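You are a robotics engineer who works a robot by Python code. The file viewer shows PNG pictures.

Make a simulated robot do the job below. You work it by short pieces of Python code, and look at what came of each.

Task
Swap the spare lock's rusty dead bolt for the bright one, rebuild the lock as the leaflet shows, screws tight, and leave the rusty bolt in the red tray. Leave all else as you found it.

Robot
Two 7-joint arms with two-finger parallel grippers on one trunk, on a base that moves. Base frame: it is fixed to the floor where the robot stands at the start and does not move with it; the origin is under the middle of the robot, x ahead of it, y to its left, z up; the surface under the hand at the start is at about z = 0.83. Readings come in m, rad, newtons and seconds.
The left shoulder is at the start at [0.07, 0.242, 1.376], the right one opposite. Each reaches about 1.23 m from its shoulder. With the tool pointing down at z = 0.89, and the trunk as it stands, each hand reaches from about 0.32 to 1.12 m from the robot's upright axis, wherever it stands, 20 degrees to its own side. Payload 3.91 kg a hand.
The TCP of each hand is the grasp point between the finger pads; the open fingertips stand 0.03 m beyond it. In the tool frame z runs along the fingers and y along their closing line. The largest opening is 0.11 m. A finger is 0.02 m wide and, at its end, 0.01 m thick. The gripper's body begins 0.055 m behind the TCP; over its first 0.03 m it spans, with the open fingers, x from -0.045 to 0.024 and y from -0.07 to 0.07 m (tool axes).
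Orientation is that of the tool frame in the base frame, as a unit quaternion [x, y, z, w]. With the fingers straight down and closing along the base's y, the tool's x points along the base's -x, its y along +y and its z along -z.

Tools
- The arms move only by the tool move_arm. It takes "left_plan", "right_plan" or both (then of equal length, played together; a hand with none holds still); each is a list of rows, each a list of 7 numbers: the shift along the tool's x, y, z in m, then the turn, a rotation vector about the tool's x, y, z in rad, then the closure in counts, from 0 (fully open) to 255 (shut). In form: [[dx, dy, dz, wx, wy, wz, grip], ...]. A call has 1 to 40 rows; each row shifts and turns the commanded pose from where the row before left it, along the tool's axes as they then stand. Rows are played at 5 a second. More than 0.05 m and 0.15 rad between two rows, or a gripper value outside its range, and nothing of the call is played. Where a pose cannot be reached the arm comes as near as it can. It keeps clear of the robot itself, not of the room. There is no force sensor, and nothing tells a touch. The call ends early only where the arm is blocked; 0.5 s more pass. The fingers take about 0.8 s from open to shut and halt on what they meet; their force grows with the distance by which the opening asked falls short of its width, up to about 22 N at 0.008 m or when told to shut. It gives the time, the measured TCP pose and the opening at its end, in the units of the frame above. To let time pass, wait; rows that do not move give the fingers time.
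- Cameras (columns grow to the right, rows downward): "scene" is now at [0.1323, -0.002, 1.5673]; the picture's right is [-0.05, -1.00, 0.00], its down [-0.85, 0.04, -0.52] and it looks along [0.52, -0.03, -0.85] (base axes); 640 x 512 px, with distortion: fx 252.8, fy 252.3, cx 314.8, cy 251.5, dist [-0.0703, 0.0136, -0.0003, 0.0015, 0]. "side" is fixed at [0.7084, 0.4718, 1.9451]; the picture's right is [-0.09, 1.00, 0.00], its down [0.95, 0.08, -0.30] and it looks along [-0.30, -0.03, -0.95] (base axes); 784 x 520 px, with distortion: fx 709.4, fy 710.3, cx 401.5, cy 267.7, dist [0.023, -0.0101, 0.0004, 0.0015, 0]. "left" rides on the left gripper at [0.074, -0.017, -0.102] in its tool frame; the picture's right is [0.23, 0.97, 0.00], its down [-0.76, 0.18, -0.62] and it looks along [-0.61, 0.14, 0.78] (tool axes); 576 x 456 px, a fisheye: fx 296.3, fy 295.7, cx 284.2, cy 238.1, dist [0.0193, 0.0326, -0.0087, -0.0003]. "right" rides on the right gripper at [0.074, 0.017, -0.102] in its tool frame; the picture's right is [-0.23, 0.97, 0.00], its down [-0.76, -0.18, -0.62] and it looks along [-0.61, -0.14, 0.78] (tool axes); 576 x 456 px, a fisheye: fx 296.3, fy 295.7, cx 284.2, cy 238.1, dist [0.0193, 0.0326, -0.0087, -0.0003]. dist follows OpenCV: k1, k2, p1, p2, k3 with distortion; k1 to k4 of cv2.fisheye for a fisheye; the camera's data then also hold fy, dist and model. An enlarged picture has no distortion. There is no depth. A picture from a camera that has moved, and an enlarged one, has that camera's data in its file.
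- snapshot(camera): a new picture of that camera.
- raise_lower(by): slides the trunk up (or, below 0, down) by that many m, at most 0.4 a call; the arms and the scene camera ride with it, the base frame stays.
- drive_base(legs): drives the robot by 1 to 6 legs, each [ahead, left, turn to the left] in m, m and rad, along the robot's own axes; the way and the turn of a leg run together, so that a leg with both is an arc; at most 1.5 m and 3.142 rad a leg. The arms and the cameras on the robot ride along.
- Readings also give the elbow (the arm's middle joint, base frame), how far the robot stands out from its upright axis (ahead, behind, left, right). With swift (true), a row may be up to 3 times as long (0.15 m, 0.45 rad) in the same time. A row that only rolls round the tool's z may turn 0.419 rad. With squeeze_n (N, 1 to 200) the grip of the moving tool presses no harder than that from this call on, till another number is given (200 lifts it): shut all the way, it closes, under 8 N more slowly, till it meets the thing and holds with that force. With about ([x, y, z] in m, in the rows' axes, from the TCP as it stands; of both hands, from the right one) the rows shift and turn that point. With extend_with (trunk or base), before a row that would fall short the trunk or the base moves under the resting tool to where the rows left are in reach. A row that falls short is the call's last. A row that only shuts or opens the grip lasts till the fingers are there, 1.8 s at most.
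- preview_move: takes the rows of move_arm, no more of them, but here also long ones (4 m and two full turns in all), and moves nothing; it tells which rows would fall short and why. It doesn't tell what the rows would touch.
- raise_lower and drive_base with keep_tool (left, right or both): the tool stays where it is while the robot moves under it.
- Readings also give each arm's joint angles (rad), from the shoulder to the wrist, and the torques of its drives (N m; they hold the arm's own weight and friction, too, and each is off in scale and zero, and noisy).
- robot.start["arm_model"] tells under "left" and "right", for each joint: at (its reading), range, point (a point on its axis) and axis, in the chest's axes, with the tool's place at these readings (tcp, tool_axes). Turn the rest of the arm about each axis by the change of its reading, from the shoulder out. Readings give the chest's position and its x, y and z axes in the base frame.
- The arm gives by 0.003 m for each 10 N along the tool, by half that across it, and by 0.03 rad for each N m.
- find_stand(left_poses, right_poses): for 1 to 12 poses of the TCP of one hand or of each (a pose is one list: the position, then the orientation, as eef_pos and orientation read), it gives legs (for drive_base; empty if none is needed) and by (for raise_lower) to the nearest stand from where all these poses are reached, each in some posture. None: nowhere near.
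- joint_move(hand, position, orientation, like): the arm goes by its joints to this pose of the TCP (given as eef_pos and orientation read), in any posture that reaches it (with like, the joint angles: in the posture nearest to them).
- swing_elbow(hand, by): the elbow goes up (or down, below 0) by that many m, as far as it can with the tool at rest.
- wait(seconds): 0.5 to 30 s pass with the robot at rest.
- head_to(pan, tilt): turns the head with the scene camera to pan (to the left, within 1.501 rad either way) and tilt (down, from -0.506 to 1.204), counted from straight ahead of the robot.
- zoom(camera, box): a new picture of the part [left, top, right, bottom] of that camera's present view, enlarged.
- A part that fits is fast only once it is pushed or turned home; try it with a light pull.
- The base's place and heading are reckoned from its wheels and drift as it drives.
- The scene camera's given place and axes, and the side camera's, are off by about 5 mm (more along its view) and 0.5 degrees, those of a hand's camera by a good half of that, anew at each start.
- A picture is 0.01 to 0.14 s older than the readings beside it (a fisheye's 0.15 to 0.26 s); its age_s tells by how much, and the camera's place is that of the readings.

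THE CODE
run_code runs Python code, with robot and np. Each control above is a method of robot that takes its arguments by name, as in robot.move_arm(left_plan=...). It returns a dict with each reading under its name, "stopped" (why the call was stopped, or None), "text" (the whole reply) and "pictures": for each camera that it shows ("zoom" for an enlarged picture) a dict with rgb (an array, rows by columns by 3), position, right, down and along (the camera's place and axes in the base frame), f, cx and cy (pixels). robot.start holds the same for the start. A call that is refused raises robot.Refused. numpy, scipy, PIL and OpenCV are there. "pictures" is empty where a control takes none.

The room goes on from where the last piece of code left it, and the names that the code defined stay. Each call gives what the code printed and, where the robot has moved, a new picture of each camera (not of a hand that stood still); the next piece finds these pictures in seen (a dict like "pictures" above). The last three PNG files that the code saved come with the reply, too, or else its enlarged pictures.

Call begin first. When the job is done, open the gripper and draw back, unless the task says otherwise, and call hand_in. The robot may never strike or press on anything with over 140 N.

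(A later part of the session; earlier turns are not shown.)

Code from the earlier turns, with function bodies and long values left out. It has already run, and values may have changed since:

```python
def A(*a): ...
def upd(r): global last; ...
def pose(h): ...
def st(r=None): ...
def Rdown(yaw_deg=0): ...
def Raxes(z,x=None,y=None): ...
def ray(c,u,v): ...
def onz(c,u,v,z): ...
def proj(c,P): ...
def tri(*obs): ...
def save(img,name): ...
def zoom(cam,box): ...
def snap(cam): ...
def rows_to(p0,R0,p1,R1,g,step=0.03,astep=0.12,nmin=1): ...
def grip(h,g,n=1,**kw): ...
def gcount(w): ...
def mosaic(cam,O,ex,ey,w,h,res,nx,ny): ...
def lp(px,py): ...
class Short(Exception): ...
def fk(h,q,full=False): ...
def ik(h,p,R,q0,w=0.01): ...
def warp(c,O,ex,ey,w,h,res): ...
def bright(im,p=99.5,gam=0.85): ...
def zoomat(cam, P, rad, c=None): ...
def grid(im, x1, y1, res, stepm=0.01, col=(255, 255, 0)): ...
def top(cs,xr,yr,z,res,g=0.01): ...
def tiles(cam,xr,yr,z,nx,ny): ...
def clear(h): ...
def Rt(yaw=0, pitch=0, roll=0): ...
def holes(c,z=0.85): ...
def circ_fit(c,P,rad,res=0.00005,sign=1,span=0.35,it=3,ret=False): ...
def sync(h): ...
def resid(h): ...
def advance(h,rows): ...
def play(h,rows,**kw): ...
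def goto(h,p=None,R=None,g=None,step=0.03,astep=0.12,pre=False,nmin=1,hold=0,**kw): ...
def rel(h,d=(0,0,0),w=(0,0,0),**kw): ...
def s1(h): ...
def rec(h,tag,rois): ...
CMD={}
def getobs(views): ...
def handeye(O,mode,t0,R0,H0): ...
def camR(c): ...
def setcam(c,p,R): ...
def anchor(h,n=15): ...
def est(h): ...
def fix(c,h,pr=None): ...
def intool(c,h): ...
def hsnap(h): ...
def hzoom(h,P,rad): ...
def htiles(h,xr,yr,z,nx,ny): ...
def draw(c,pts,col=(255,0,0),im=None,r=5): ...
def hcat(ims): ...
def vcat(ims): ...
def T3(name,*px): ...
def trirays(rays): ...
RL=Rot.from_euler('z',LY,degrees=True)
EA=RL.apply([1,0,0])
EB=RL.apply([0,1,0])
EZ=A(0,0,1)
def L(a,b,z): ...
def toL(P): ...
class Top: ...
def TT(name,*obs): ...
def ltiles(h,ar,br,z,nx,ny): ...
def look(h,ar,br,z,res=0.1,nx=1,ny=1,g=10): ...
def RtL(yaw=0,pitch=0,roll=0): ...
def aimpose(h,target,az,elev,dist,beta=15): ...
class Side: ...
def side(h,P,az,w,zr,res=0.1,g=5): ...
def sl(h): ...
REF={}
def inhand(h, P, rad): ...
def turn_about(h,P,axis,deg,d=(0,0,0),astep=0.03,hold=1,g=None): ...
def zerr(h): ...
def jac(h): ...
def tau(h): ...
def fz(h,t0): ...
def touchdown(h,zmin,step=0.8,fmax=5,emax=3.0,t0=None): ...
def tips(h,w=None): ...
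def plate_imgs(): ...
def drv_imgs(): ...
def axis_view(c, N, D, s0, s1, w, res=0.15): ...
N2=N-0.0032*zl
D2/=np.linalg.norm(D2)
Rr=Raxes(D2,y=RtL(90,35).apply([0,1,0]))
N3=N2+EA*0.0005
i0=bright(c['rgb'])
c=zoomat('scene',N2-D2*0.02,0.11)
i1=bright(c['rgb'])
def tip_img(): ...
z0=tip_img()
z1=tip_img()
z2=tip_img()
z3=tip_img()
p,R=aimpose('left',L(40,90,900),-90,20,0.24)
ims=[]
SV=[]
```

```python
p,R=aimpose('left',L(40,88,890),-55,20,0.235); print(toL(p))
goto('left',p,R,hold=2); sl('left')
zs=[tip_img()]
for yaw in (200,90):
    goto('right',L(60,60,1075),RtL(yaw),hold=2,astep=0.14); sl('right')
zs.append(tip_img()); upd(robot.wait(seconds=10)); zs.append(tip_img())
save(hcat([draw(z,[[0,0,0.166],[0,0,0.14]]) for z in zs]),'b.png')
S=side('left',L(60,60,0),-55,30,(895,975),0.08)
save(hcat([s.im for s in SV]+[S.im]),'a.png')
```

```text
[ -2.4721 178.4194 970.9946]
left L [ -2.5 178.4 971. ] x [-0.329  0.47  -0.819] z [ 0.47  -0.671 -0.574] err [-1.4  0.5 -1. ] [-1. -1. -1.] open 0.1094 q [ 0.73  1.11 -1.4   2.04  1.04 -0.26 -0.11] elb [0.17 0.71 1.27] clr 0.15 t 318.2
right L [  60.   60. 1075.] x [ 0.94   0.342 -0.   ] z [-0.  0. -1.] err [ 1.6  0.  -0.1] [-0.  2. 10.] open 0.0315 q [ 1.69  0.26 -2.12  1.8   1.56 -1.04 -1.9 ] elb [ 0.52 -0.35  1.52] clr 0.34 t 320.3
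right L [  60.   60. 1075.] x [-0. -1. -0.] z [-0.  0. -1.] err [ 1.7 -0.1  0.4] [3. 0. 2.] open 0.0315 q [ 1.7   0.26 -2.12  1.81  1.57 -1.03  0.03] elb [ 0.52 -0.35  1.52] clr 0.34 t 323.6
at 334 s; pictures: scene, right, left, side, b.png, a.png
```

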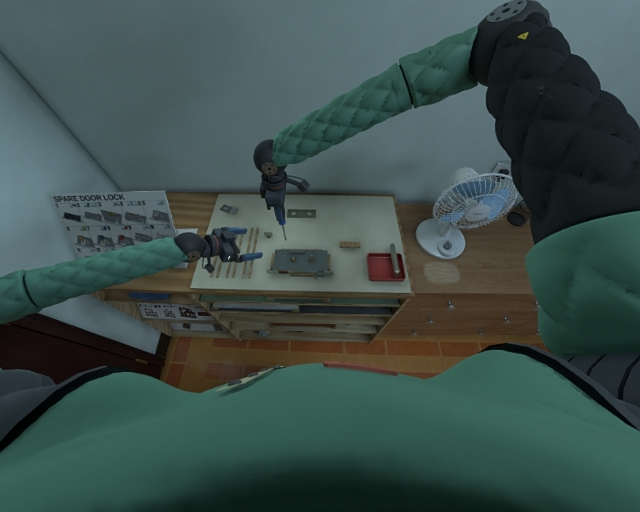

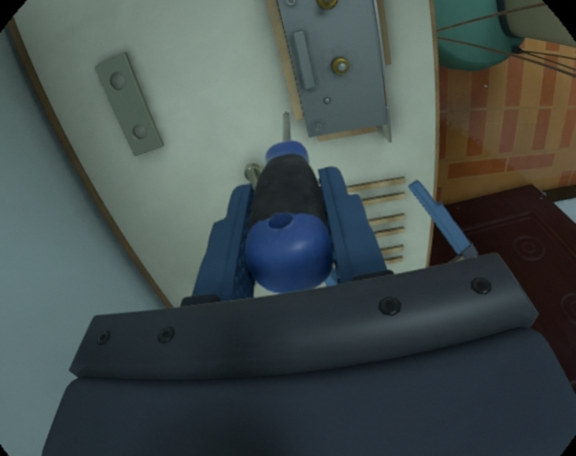

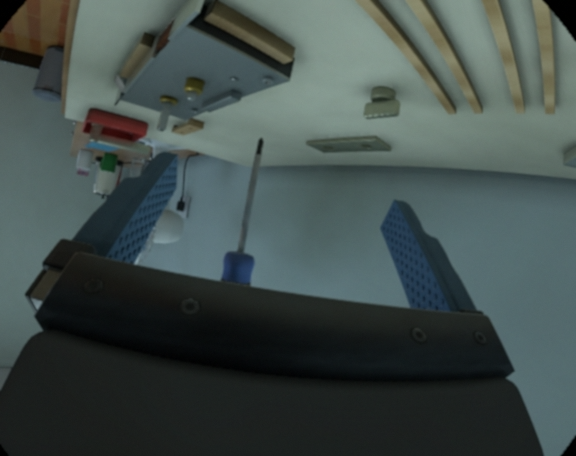

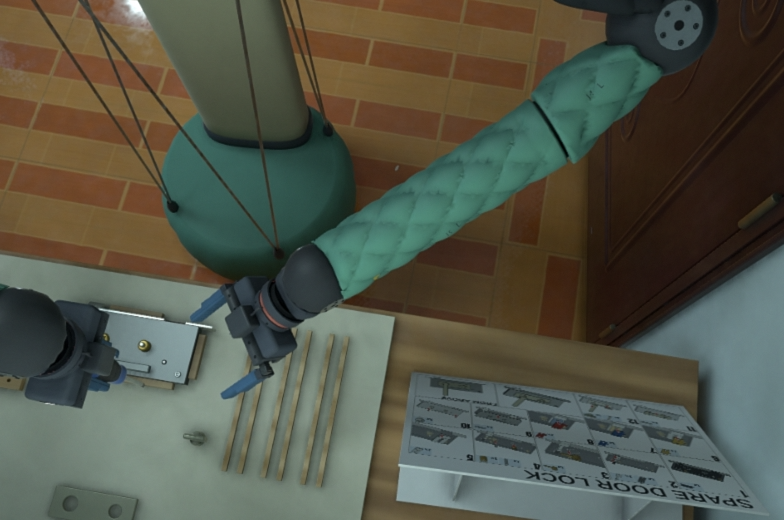

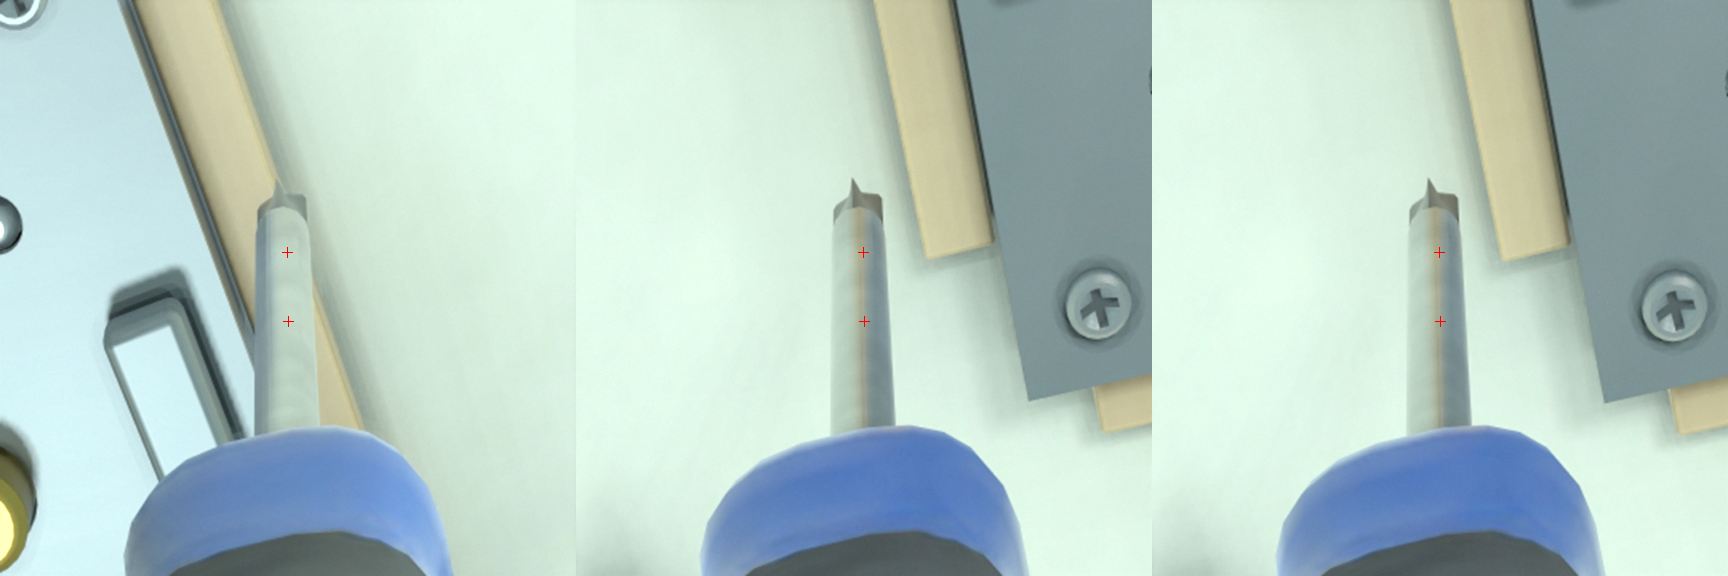

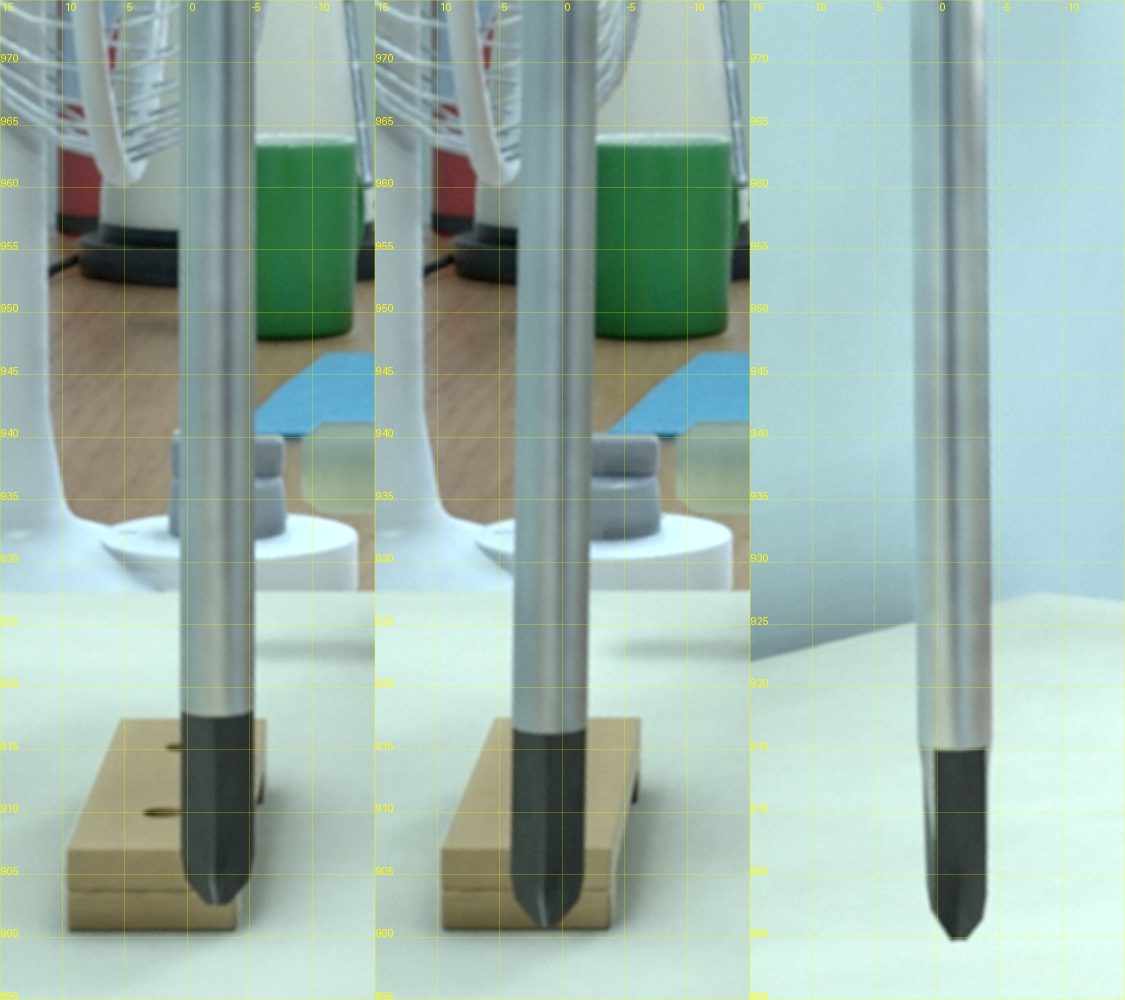

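```python
anchor('right',3)
z=zs[-1]
def ontool(z,u,v,zz):
    o,d=ray(z,u,v); return o+d*(zz-o[2])/d[2]
for n,(u,v) in dict(spike=(277,178),l=(258,210),r=(306,195),mid=(282,202.5)).items(): print(n,ontool(z,u,v,0.171)*1000)
TIP=ontool(z,282,202.5,0.171); TIP[2]=0.1755; REF['tip']=z
def tip_to(P,yaw,**kw):
    R=RtL(yaw); return goto('right',np.array(P)-R.apply(TIP),R,**kw)
SL=L(32.5,87,865)
tip_to(SL+A(0,0,0.03),90); tip_to(SL+A(0,0,0.012)-EA*0.012,90,hold=2,step=0.01); sl('right')
Ta=look('right',(10,50),(70,105),865,0.05,g=5)
Tb=look('left',(10,50),(70,105),865,0.05,g=5)
save(hcat([Ta.im,Tb.im]),'a.png')
```

```text
anchor right [ 1.6 -0.1  0.2  1.3  0.9  6.3]
spike [  7.144    0.4422 171.    ]
l [  4.1544  -2.5879 171.    ]
r [  4.4995   3.3903 171.    ]
mid [  4.3273   0.4074 171.    ]
right L [  20.9   91.3 1052.5] x [ 0. -1. -0.] z [ 0.  0. -1.] err [-0.5  1.2 -1.8] [-1.  1. -3.] open 0.0315 q [ 1.68  0.19 -2.13  1.83  1.52 -1.02  0.14] elb [ 0.53 -0.31  1.51] clr 0.35 t 335.7
at 336 s; pictures: scene, right, side, a.png
```

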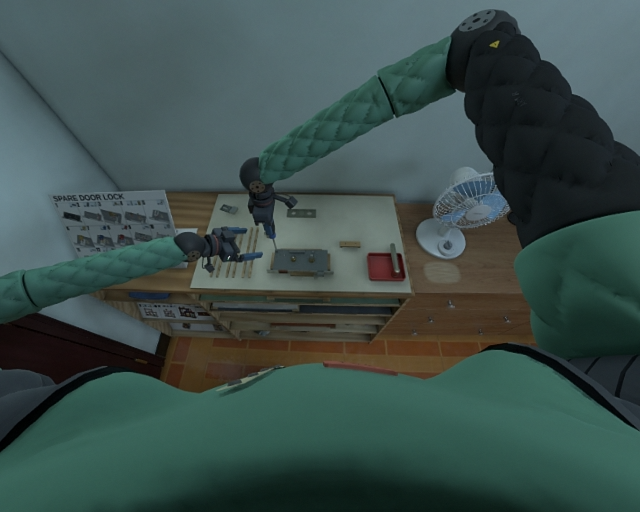

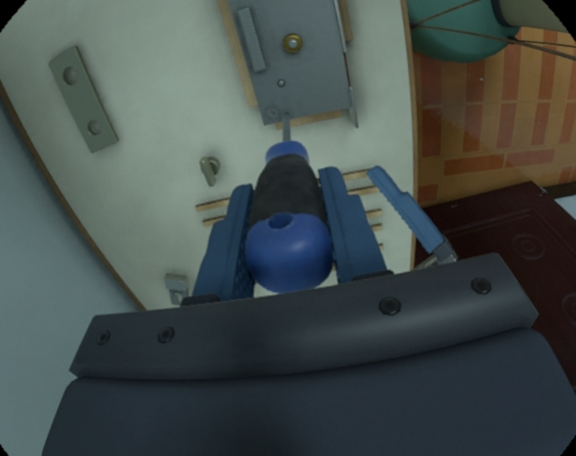

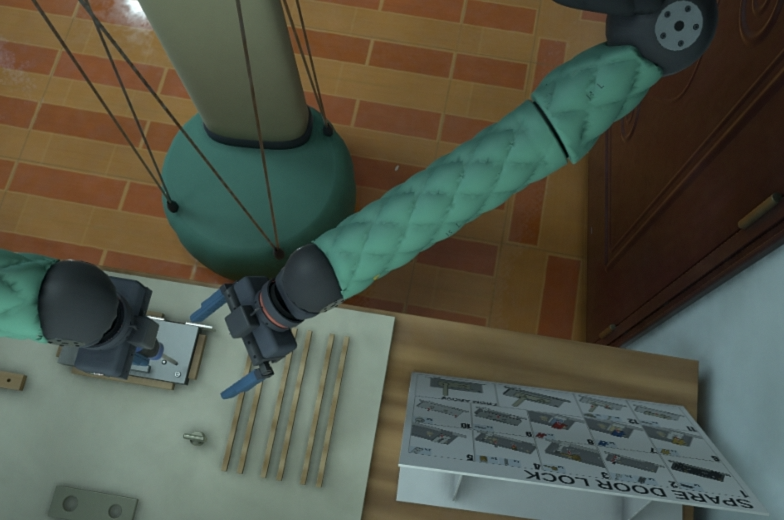

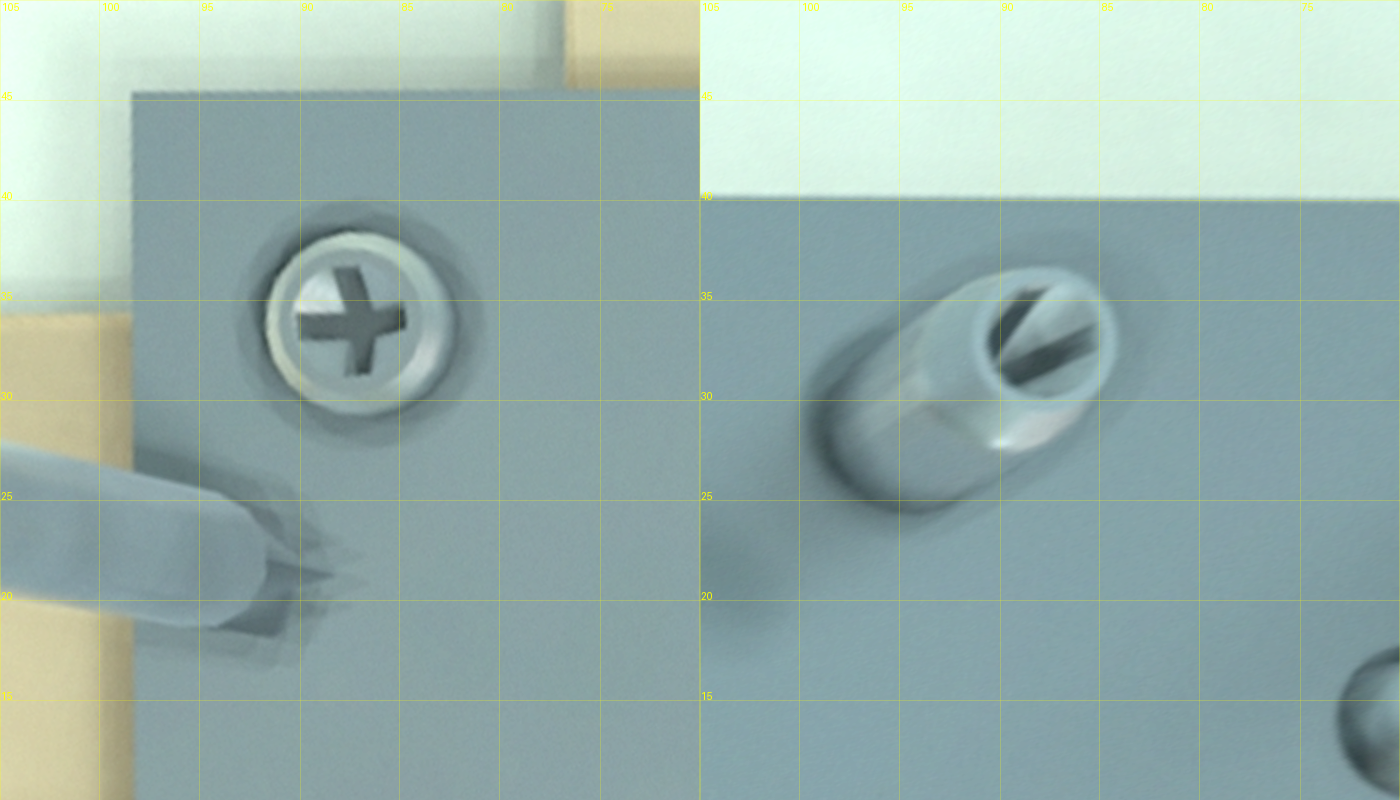

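```python
SL=L(33.7,87.5,865)
tip_to(SL+A(0,0,0.012),3.5,astep=0.14,hold=1)
tip_to(SL+A(0,0,0.004),3.5,step=0.002,hold=2); sl('right')
def both(P,az=-55,zr=(856,886)):
    a=toL(P); T=look('right',(a[0]-12,a[0]+12),(a[1]-12,a[1]+12),a[2],0.05,g=5); S=side('left',P,az,24,zr,0.05)
    return hcat([T.im,S.im])
i0=both(SL); save(i0,'a.png')
```

```text
right L [  38.    87.4 1044.5] x [-0.998 -0.061 -0.   ] z [ 0.  0. -1.] err [-2.  -0.7 -0.9] [-0.  2. -3.] open 0.0315 q [ 1.66  0.2  -2.12  1.8   1.52 -1.03  1.61] elb [ 0.53 -0.32  1.5 ] clr 0.33 t 340.0
at 340 s; pictures: scene, right, side, a.png
```

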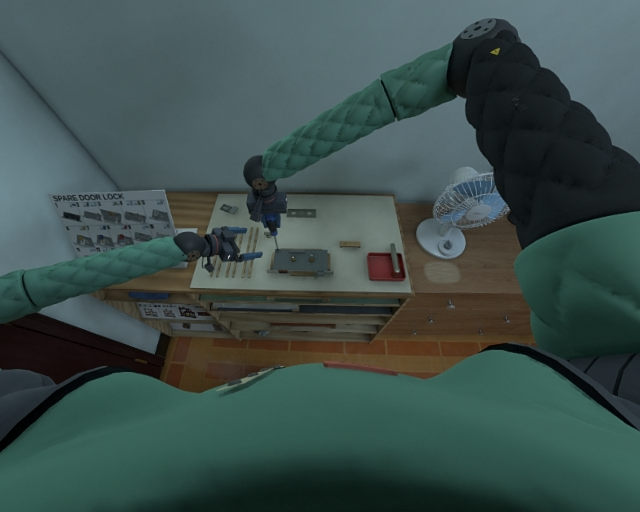

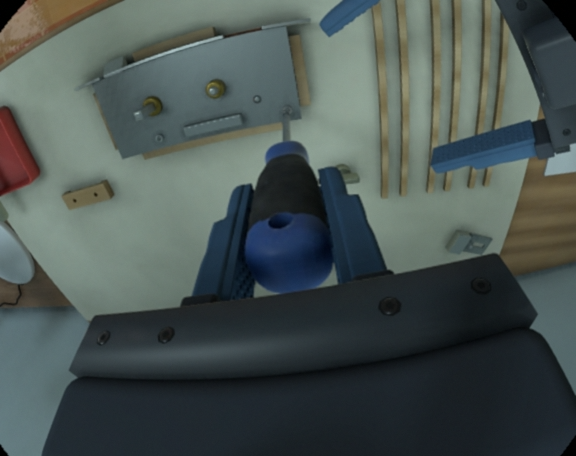

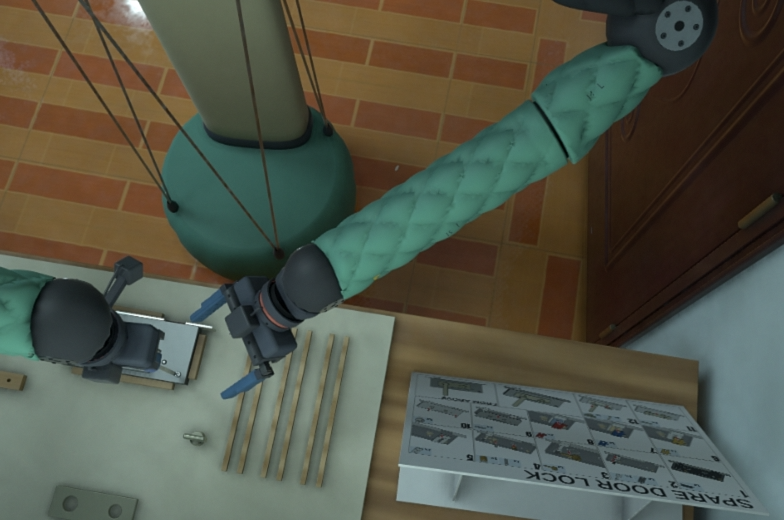

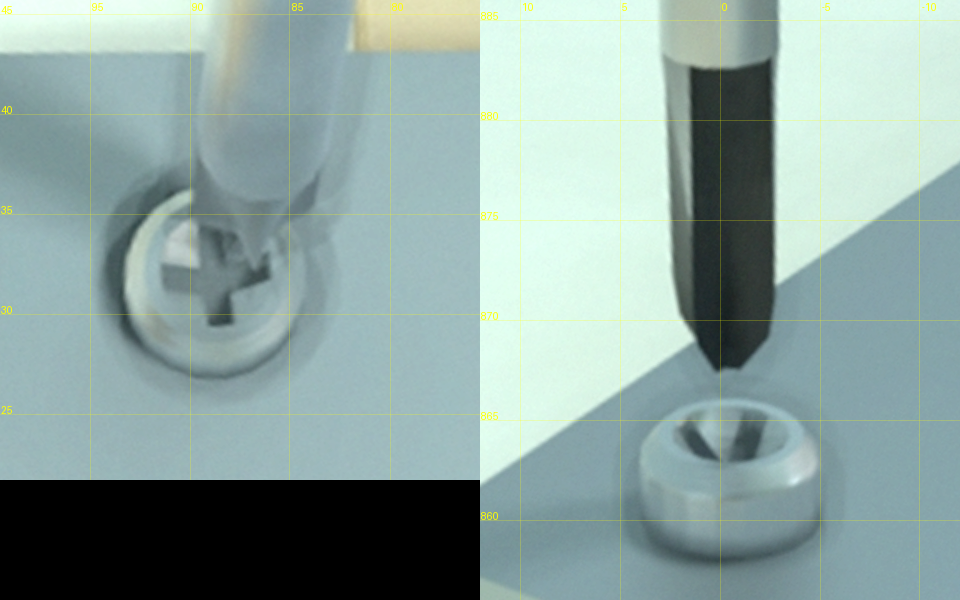

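```python
rel('right',EA*-0.0012+EB*0.0014,hold=2)
i0=both(SL)
rel('right',[0,0,-0.002],hold=1)
log=touchdown('right',1034,step=0.7,fmax=7,emax=4)
i1=both(SL); sl('right')
save(vcat([i0,i1]),'a.png')
```

```text
z,err,F [(1041.8, -0.7, -1.2), (1041.1, -0.0, 0.1), (1040.4, -0.8, 0.2), (1039.7, -0.4, 1.0), (1039.0, 0.2, 2.1), (1038.3, -0.8, -0.2), (1037.6, -0.1, 2.5), (1036.9, 0.6, 4.4), (1036.2, 1.3, 4.4), (1035.5, 2.0, 7.1)]
right L [  36.8   88.8 1035.5] x [-0.998 -0.061 -0.   ] z [ 0.  0. -1.] err [0.1 0.6 2. ] [-4.  2. -5.] open 0.0315 q [ 1.64  0.2  -2.13  1.78  1.52 -1.03  1.61] elb [ 0.53 -0.32  1.49] clr 0.33 t 346.8
at 347 s; pictures: scene, right, side, a.png
```

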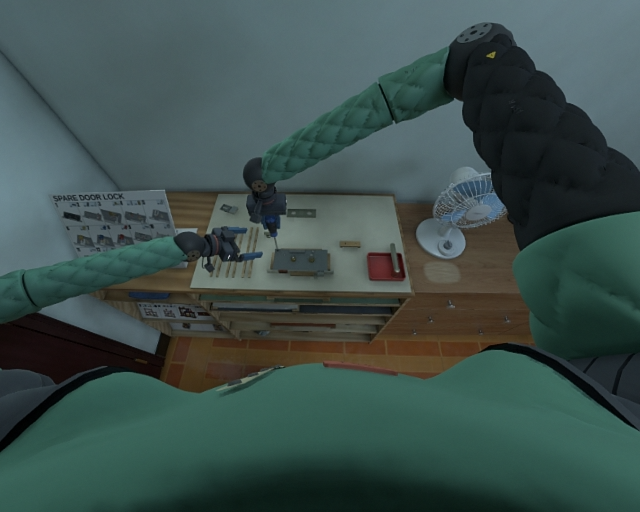

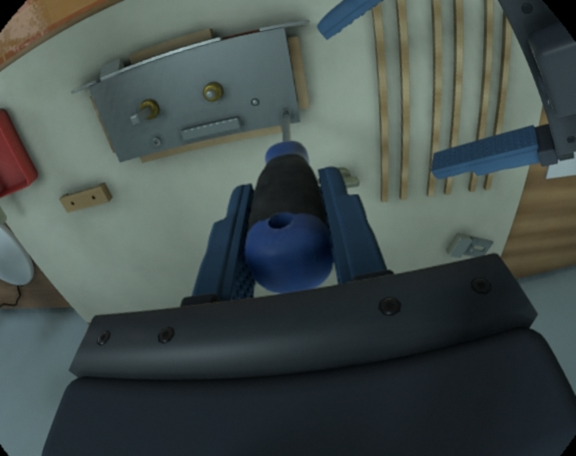

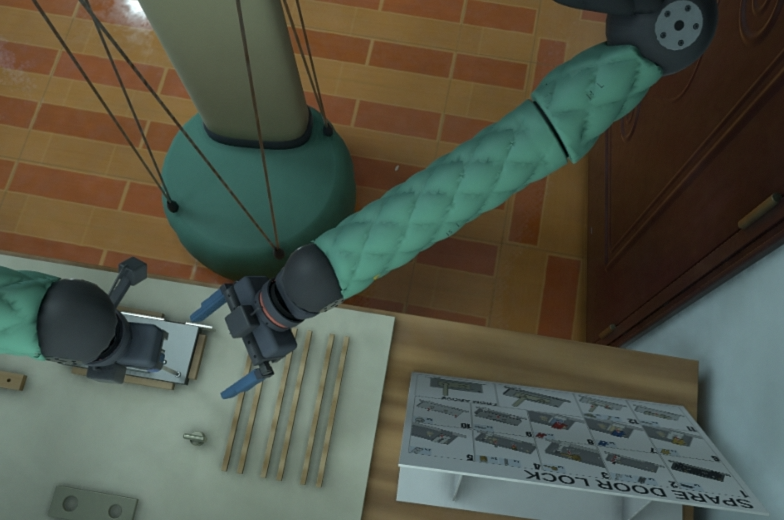

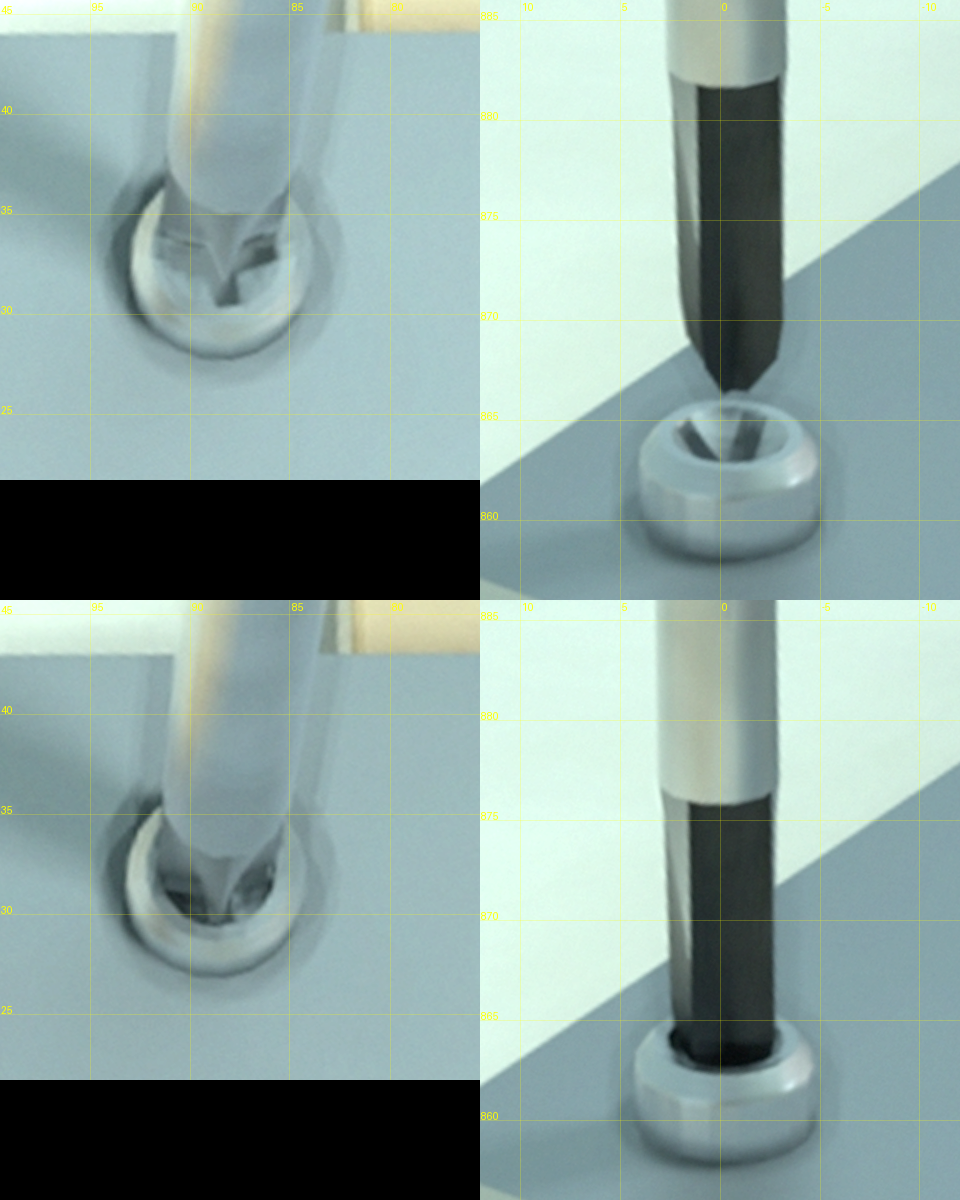

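```python
def tipnow(): p,R=CMD['right']; return p+R.apply(TIP)
def yawnow():
    x=(RL.inv()*CMD['right'][1]).apply([-1,0,0]); y=np.degrees(np.arctan2(x[1],x[0])); return y if y>-95 else y+360
rel('right',[0,0,-0.001],hold=1); print(tau('right'))
for d in (10,10,10,15,15):
    turn_about('right',tipnow(),EZ,d,astep=0.06); print(round(yawnow(),1),(resid('right')*1000).round(1),tau('right'))
i1=both(SL); save(i1,'a.png'); save(hcat([bright(REF['tip']['rgb']),bright(tip_img()['rgb'])]),'b.png')
```

```text
[39.95 -1.78 15.19  0.14 -0.08 -0.09 -0.76]
13.5 [-1.2  0.4  2.8  0.3 -4.   2.8] [38.75 -2.77 13.75  1.67  0.24 -0.07 -0.68]
23.5 [-1.2  0.5  3.6  1.  -5.9 -2.5] [39.19 -2.36 13.33  0.58  0.41  0.16 -0.75]
33.5 [-1.7 -0.1  2.9  1.  -3.9  3. ] [39.68 -2.03 14.51  0.37  0.41  0.11 -0.77]
48.5 [-0.4  0.3  4.4 -1.1 -2.6 -6.3] [39.66 -2.07 13.25  0.79  0.21  0.17 -0.72]
63.5 [-2.4  0.8  2.2  2.2 -8.  -1.4] [37.35 -1.29 13.15  0.46  0.41 -0.11 -0.68]
at 354 s; pictures: scene, right, side, a.png, b.png
```

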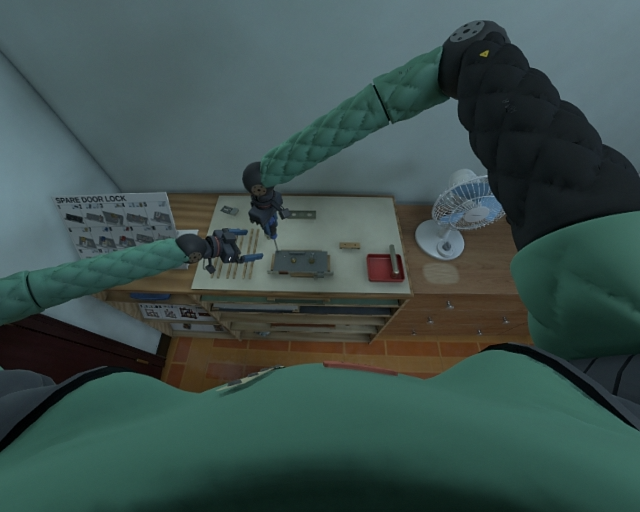

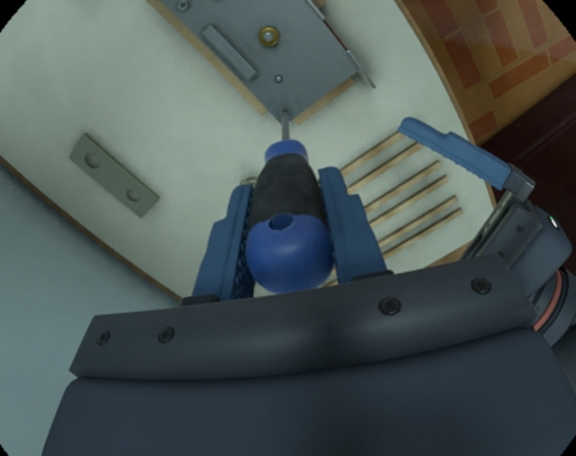

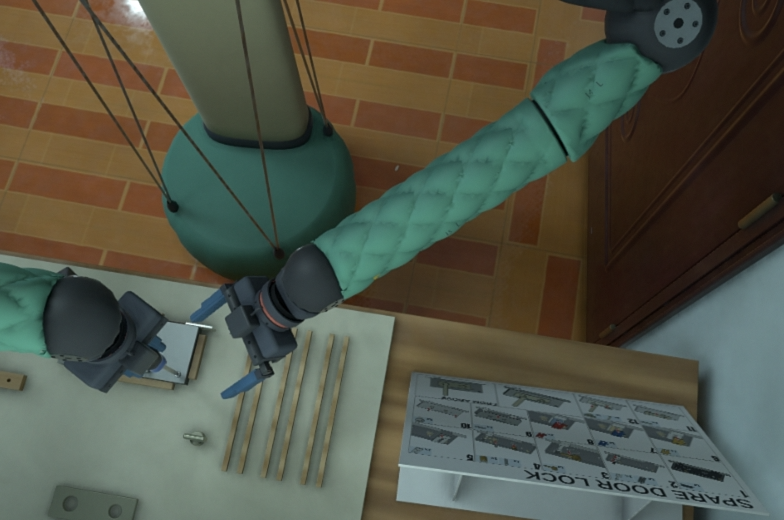

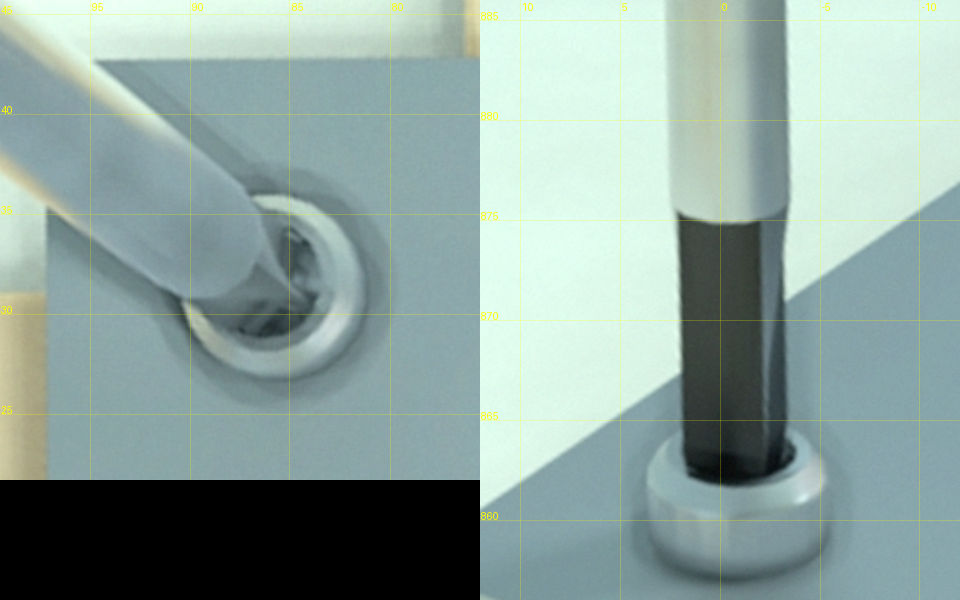

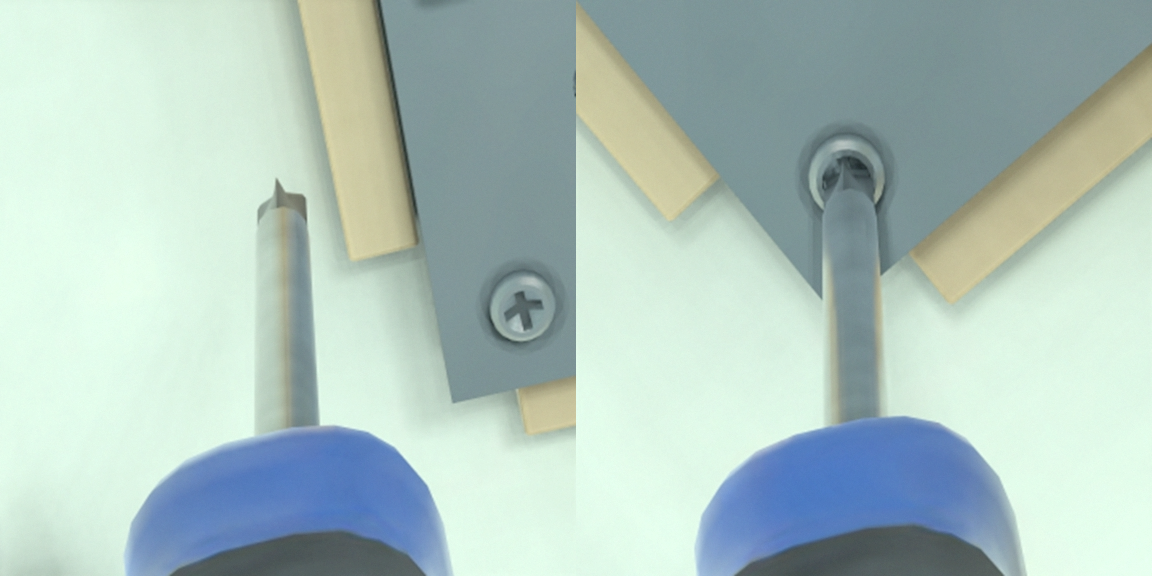

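```python
C0=tipnow()
for d in (60,50,50):
    turn_about('right',C0,EZ,d,astep=0.12); print(round(yawnow(),1),(resid('right')*1000).round(1),tau('right'))
i1=both(SL); t1=tip_img()
rel('right',[0,0,0.010],step=0.002,hold=2); 
i2=both(SL); t2=tip_img()
save(vcat([i1,i2]),'a.png'); save(hcat([bright(REF['tip']['rgb']),bright(t1['rgb']),bright(t2['rgb'])]),'b.png')
```

```text
123.5 [-0.1  0.7  2.8  6.2 -1.3 -1.4] [37.51 -2.18 13.42  0.24  0.19 -0.41 -0.77]
173.5 [-1.1 -0.   3.3  0.4  4.  -2.6] [37.86 -2.54 12.7  -0.69  0.07 -0.19 -0.69]
223.5 [-1.2 -0.2  2.   2.6 -1.2 -0. ] [36.91 -1.7  11.19  1.21  0.49 -0.49 -0.74]
at 362 s; pictures: scene, right, side, a.png, b.png
```

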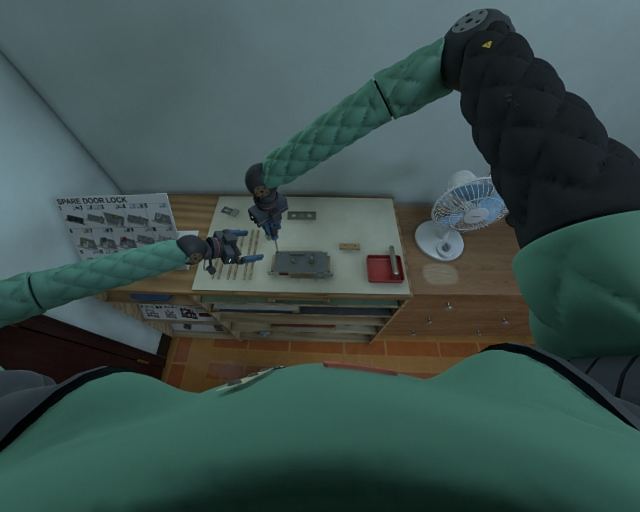

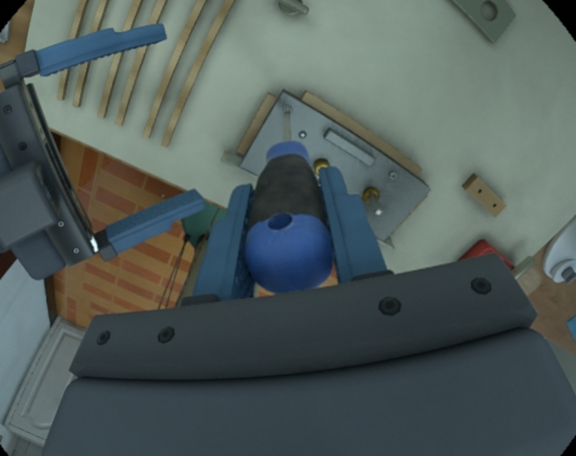

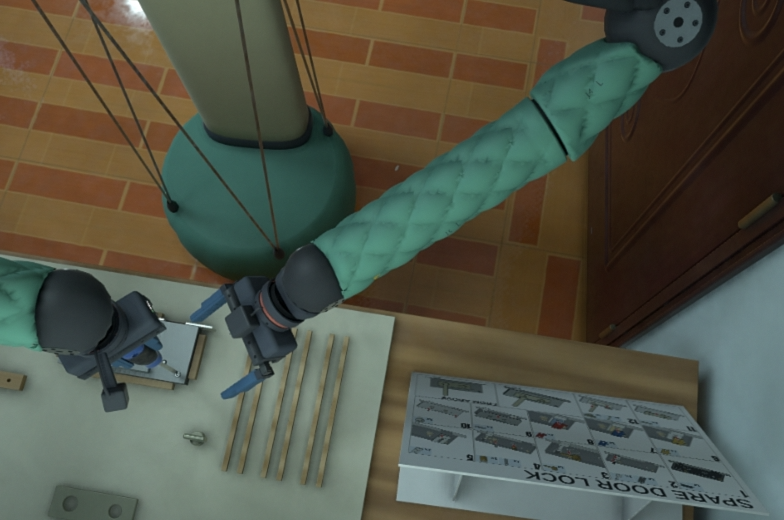

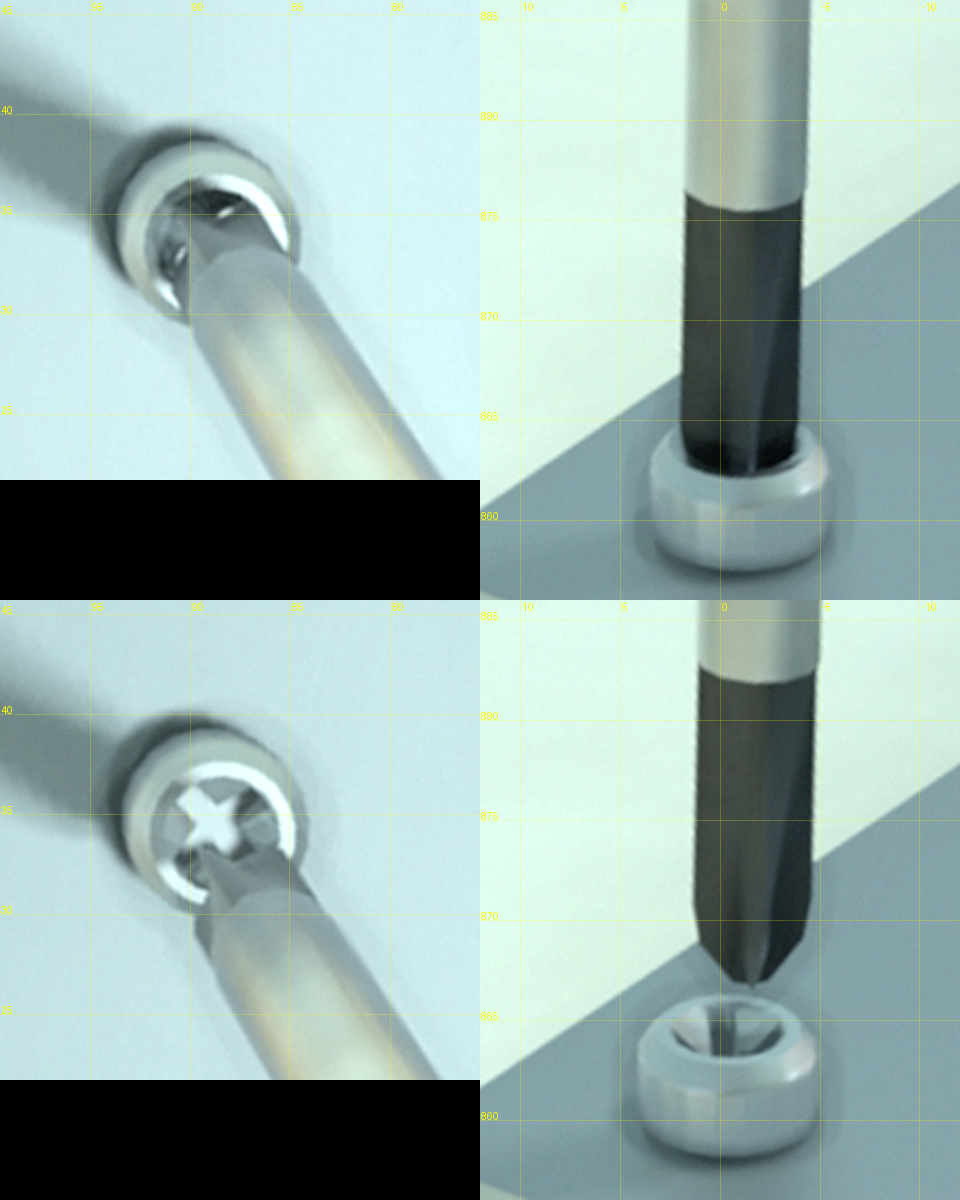

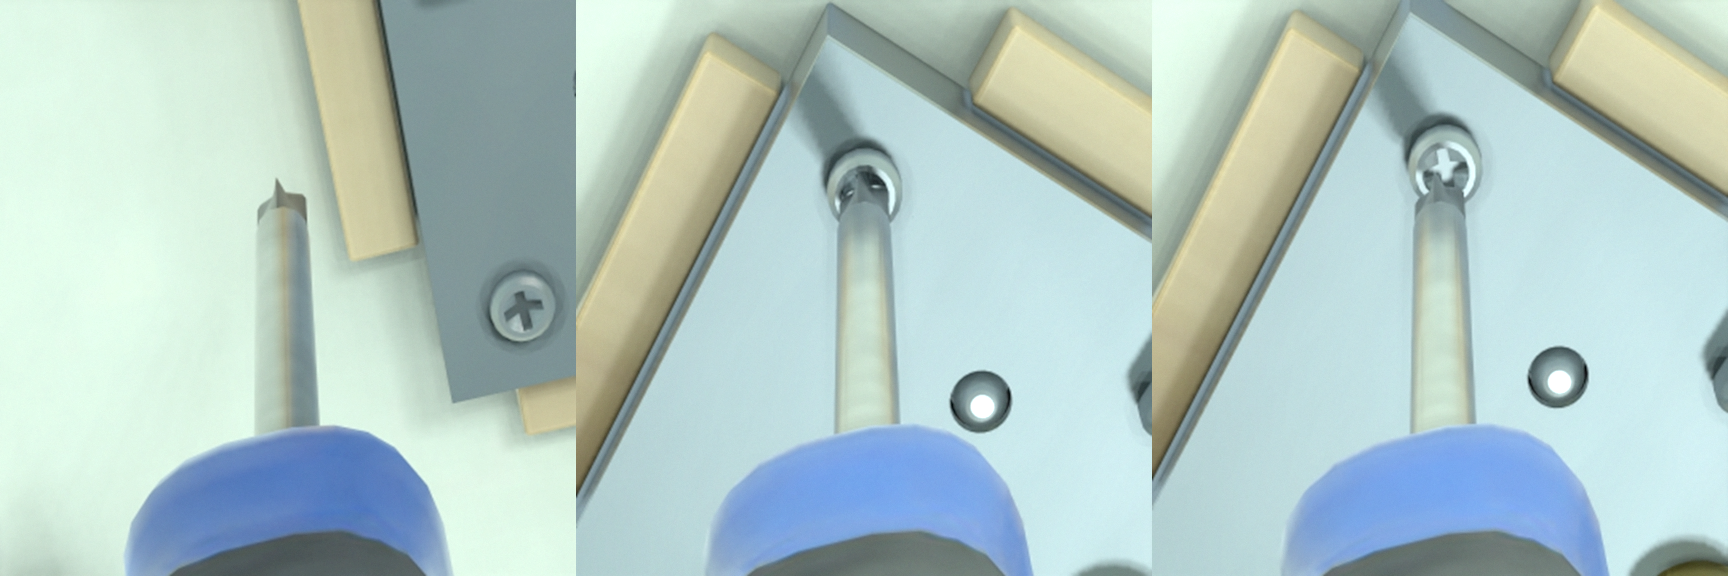

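```python
print(toL(C0))
turn_about('right',tipnow(),EZ,-270,astep=0.14,hold=2); sl('right')
i2=both(SL); save(i2,'a.png')
```

```text
[ 32.5  88.9 859. ]
right L [  35.2   85.5 1044.5] x [-0.688  0.725 -0.   ] z [ 0. -0. -1.] err [-0.4 -1.2 -0. ] [-2. -6. -1.] open 0.0316 q [ 1.62  0.2  -2.12  1.79  1.48 -1.03  2.49] elb [ 0.52 -0.32  1.5 ] clr 0.33 t 369.2
at 369 s; pictures: scene, right, side, a.png
```

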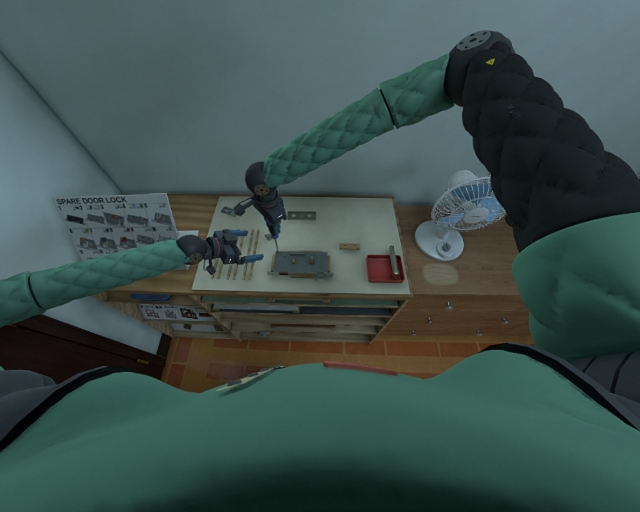

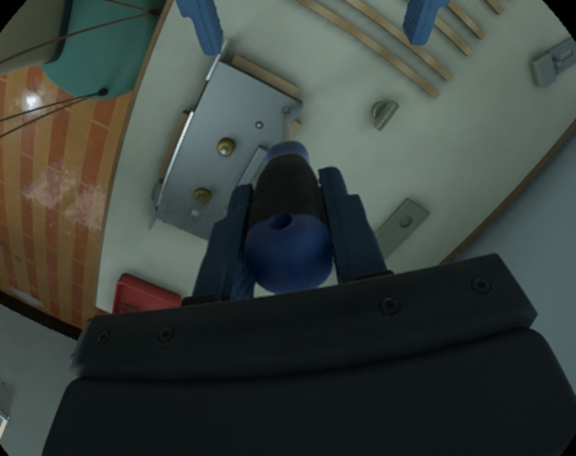

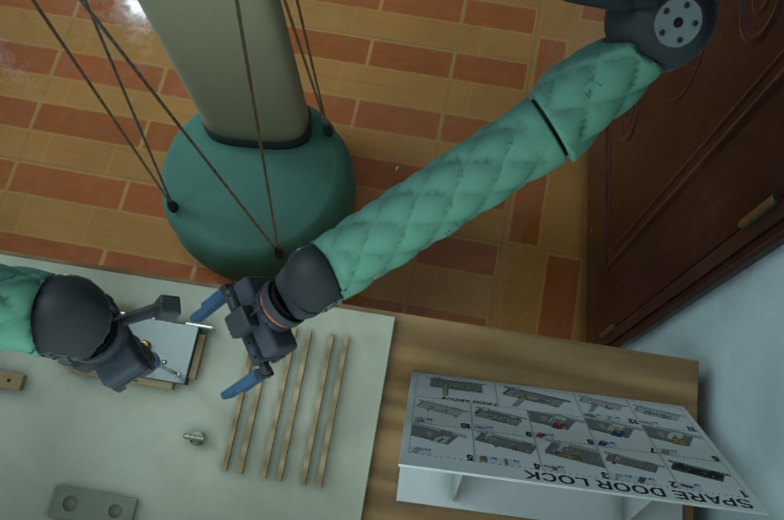

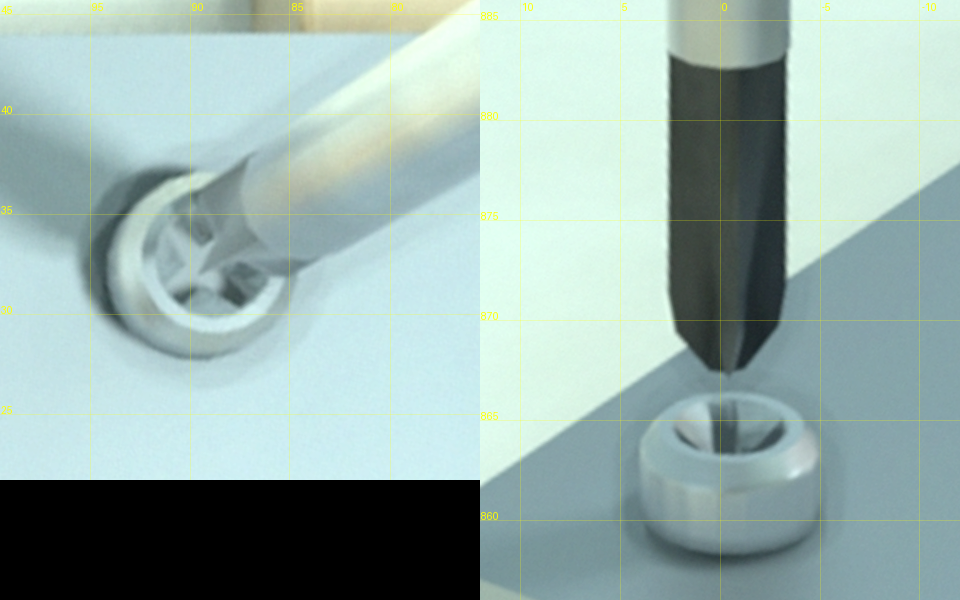

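```python
def tipz(z,step=0.002,hold=1):
    p=tipnow(); return rel('right',[0,0,z/1000-p[2]],step=step,hold=hold)
def small(P,az,zr=(855,885)): return side('left',P,az,18,zr,0.07).im
def stroke(P,az,zs,deg,dz,zup):
    tipz(zs); a=small(P,az); e0=zerr('right')
    turn_about('right',tipnow(),EZ,deg,d=[0,0,dz/1000],astep=0.12); e1=zerr('right'); t=tau('right')[6]
    b=small(P,az); tipz(zup,hold=2); c=small(P,az)
    print('stroke: err',round(e0,1),round(e1,1),'tau7',t)
    return a,b,c
rows=[]; zs=859.7
for k in range(3):
    a,b,c=stroke(SL,-55,zs,270,0.5,zs+10.5); zs+=0.55
    turn_about('right',tipnow(),EZ,-270,astep=0.14,hold=2); d=small(SL,-55)
    rows.append(hcat([a,b,c,d]))
save(vcat(rows),'a.png'); sl('right')
```

```text
stroke: err 2.4 2.2 tau7 -0.68
stroke: err 1.7 3.0 tau7 -0.8
stroke: err 3.1 3.0 tau7 -0.76
right L [  35.2   85.5 1046.8] x [-0.688  0.725 -0.   ] z [ 0. -0. -1.] err [-1.3 -0.9 -2.7] [ 2. -1.  3.] open 0.0313 q [ 1.7   0.16 -2.21  1.79  1.56 -0.94  2.49] elb [ 0.52 -0.3   1.53] clr 0.37 t 426.5
at 427 s; pictures: scene, side, a.png
```

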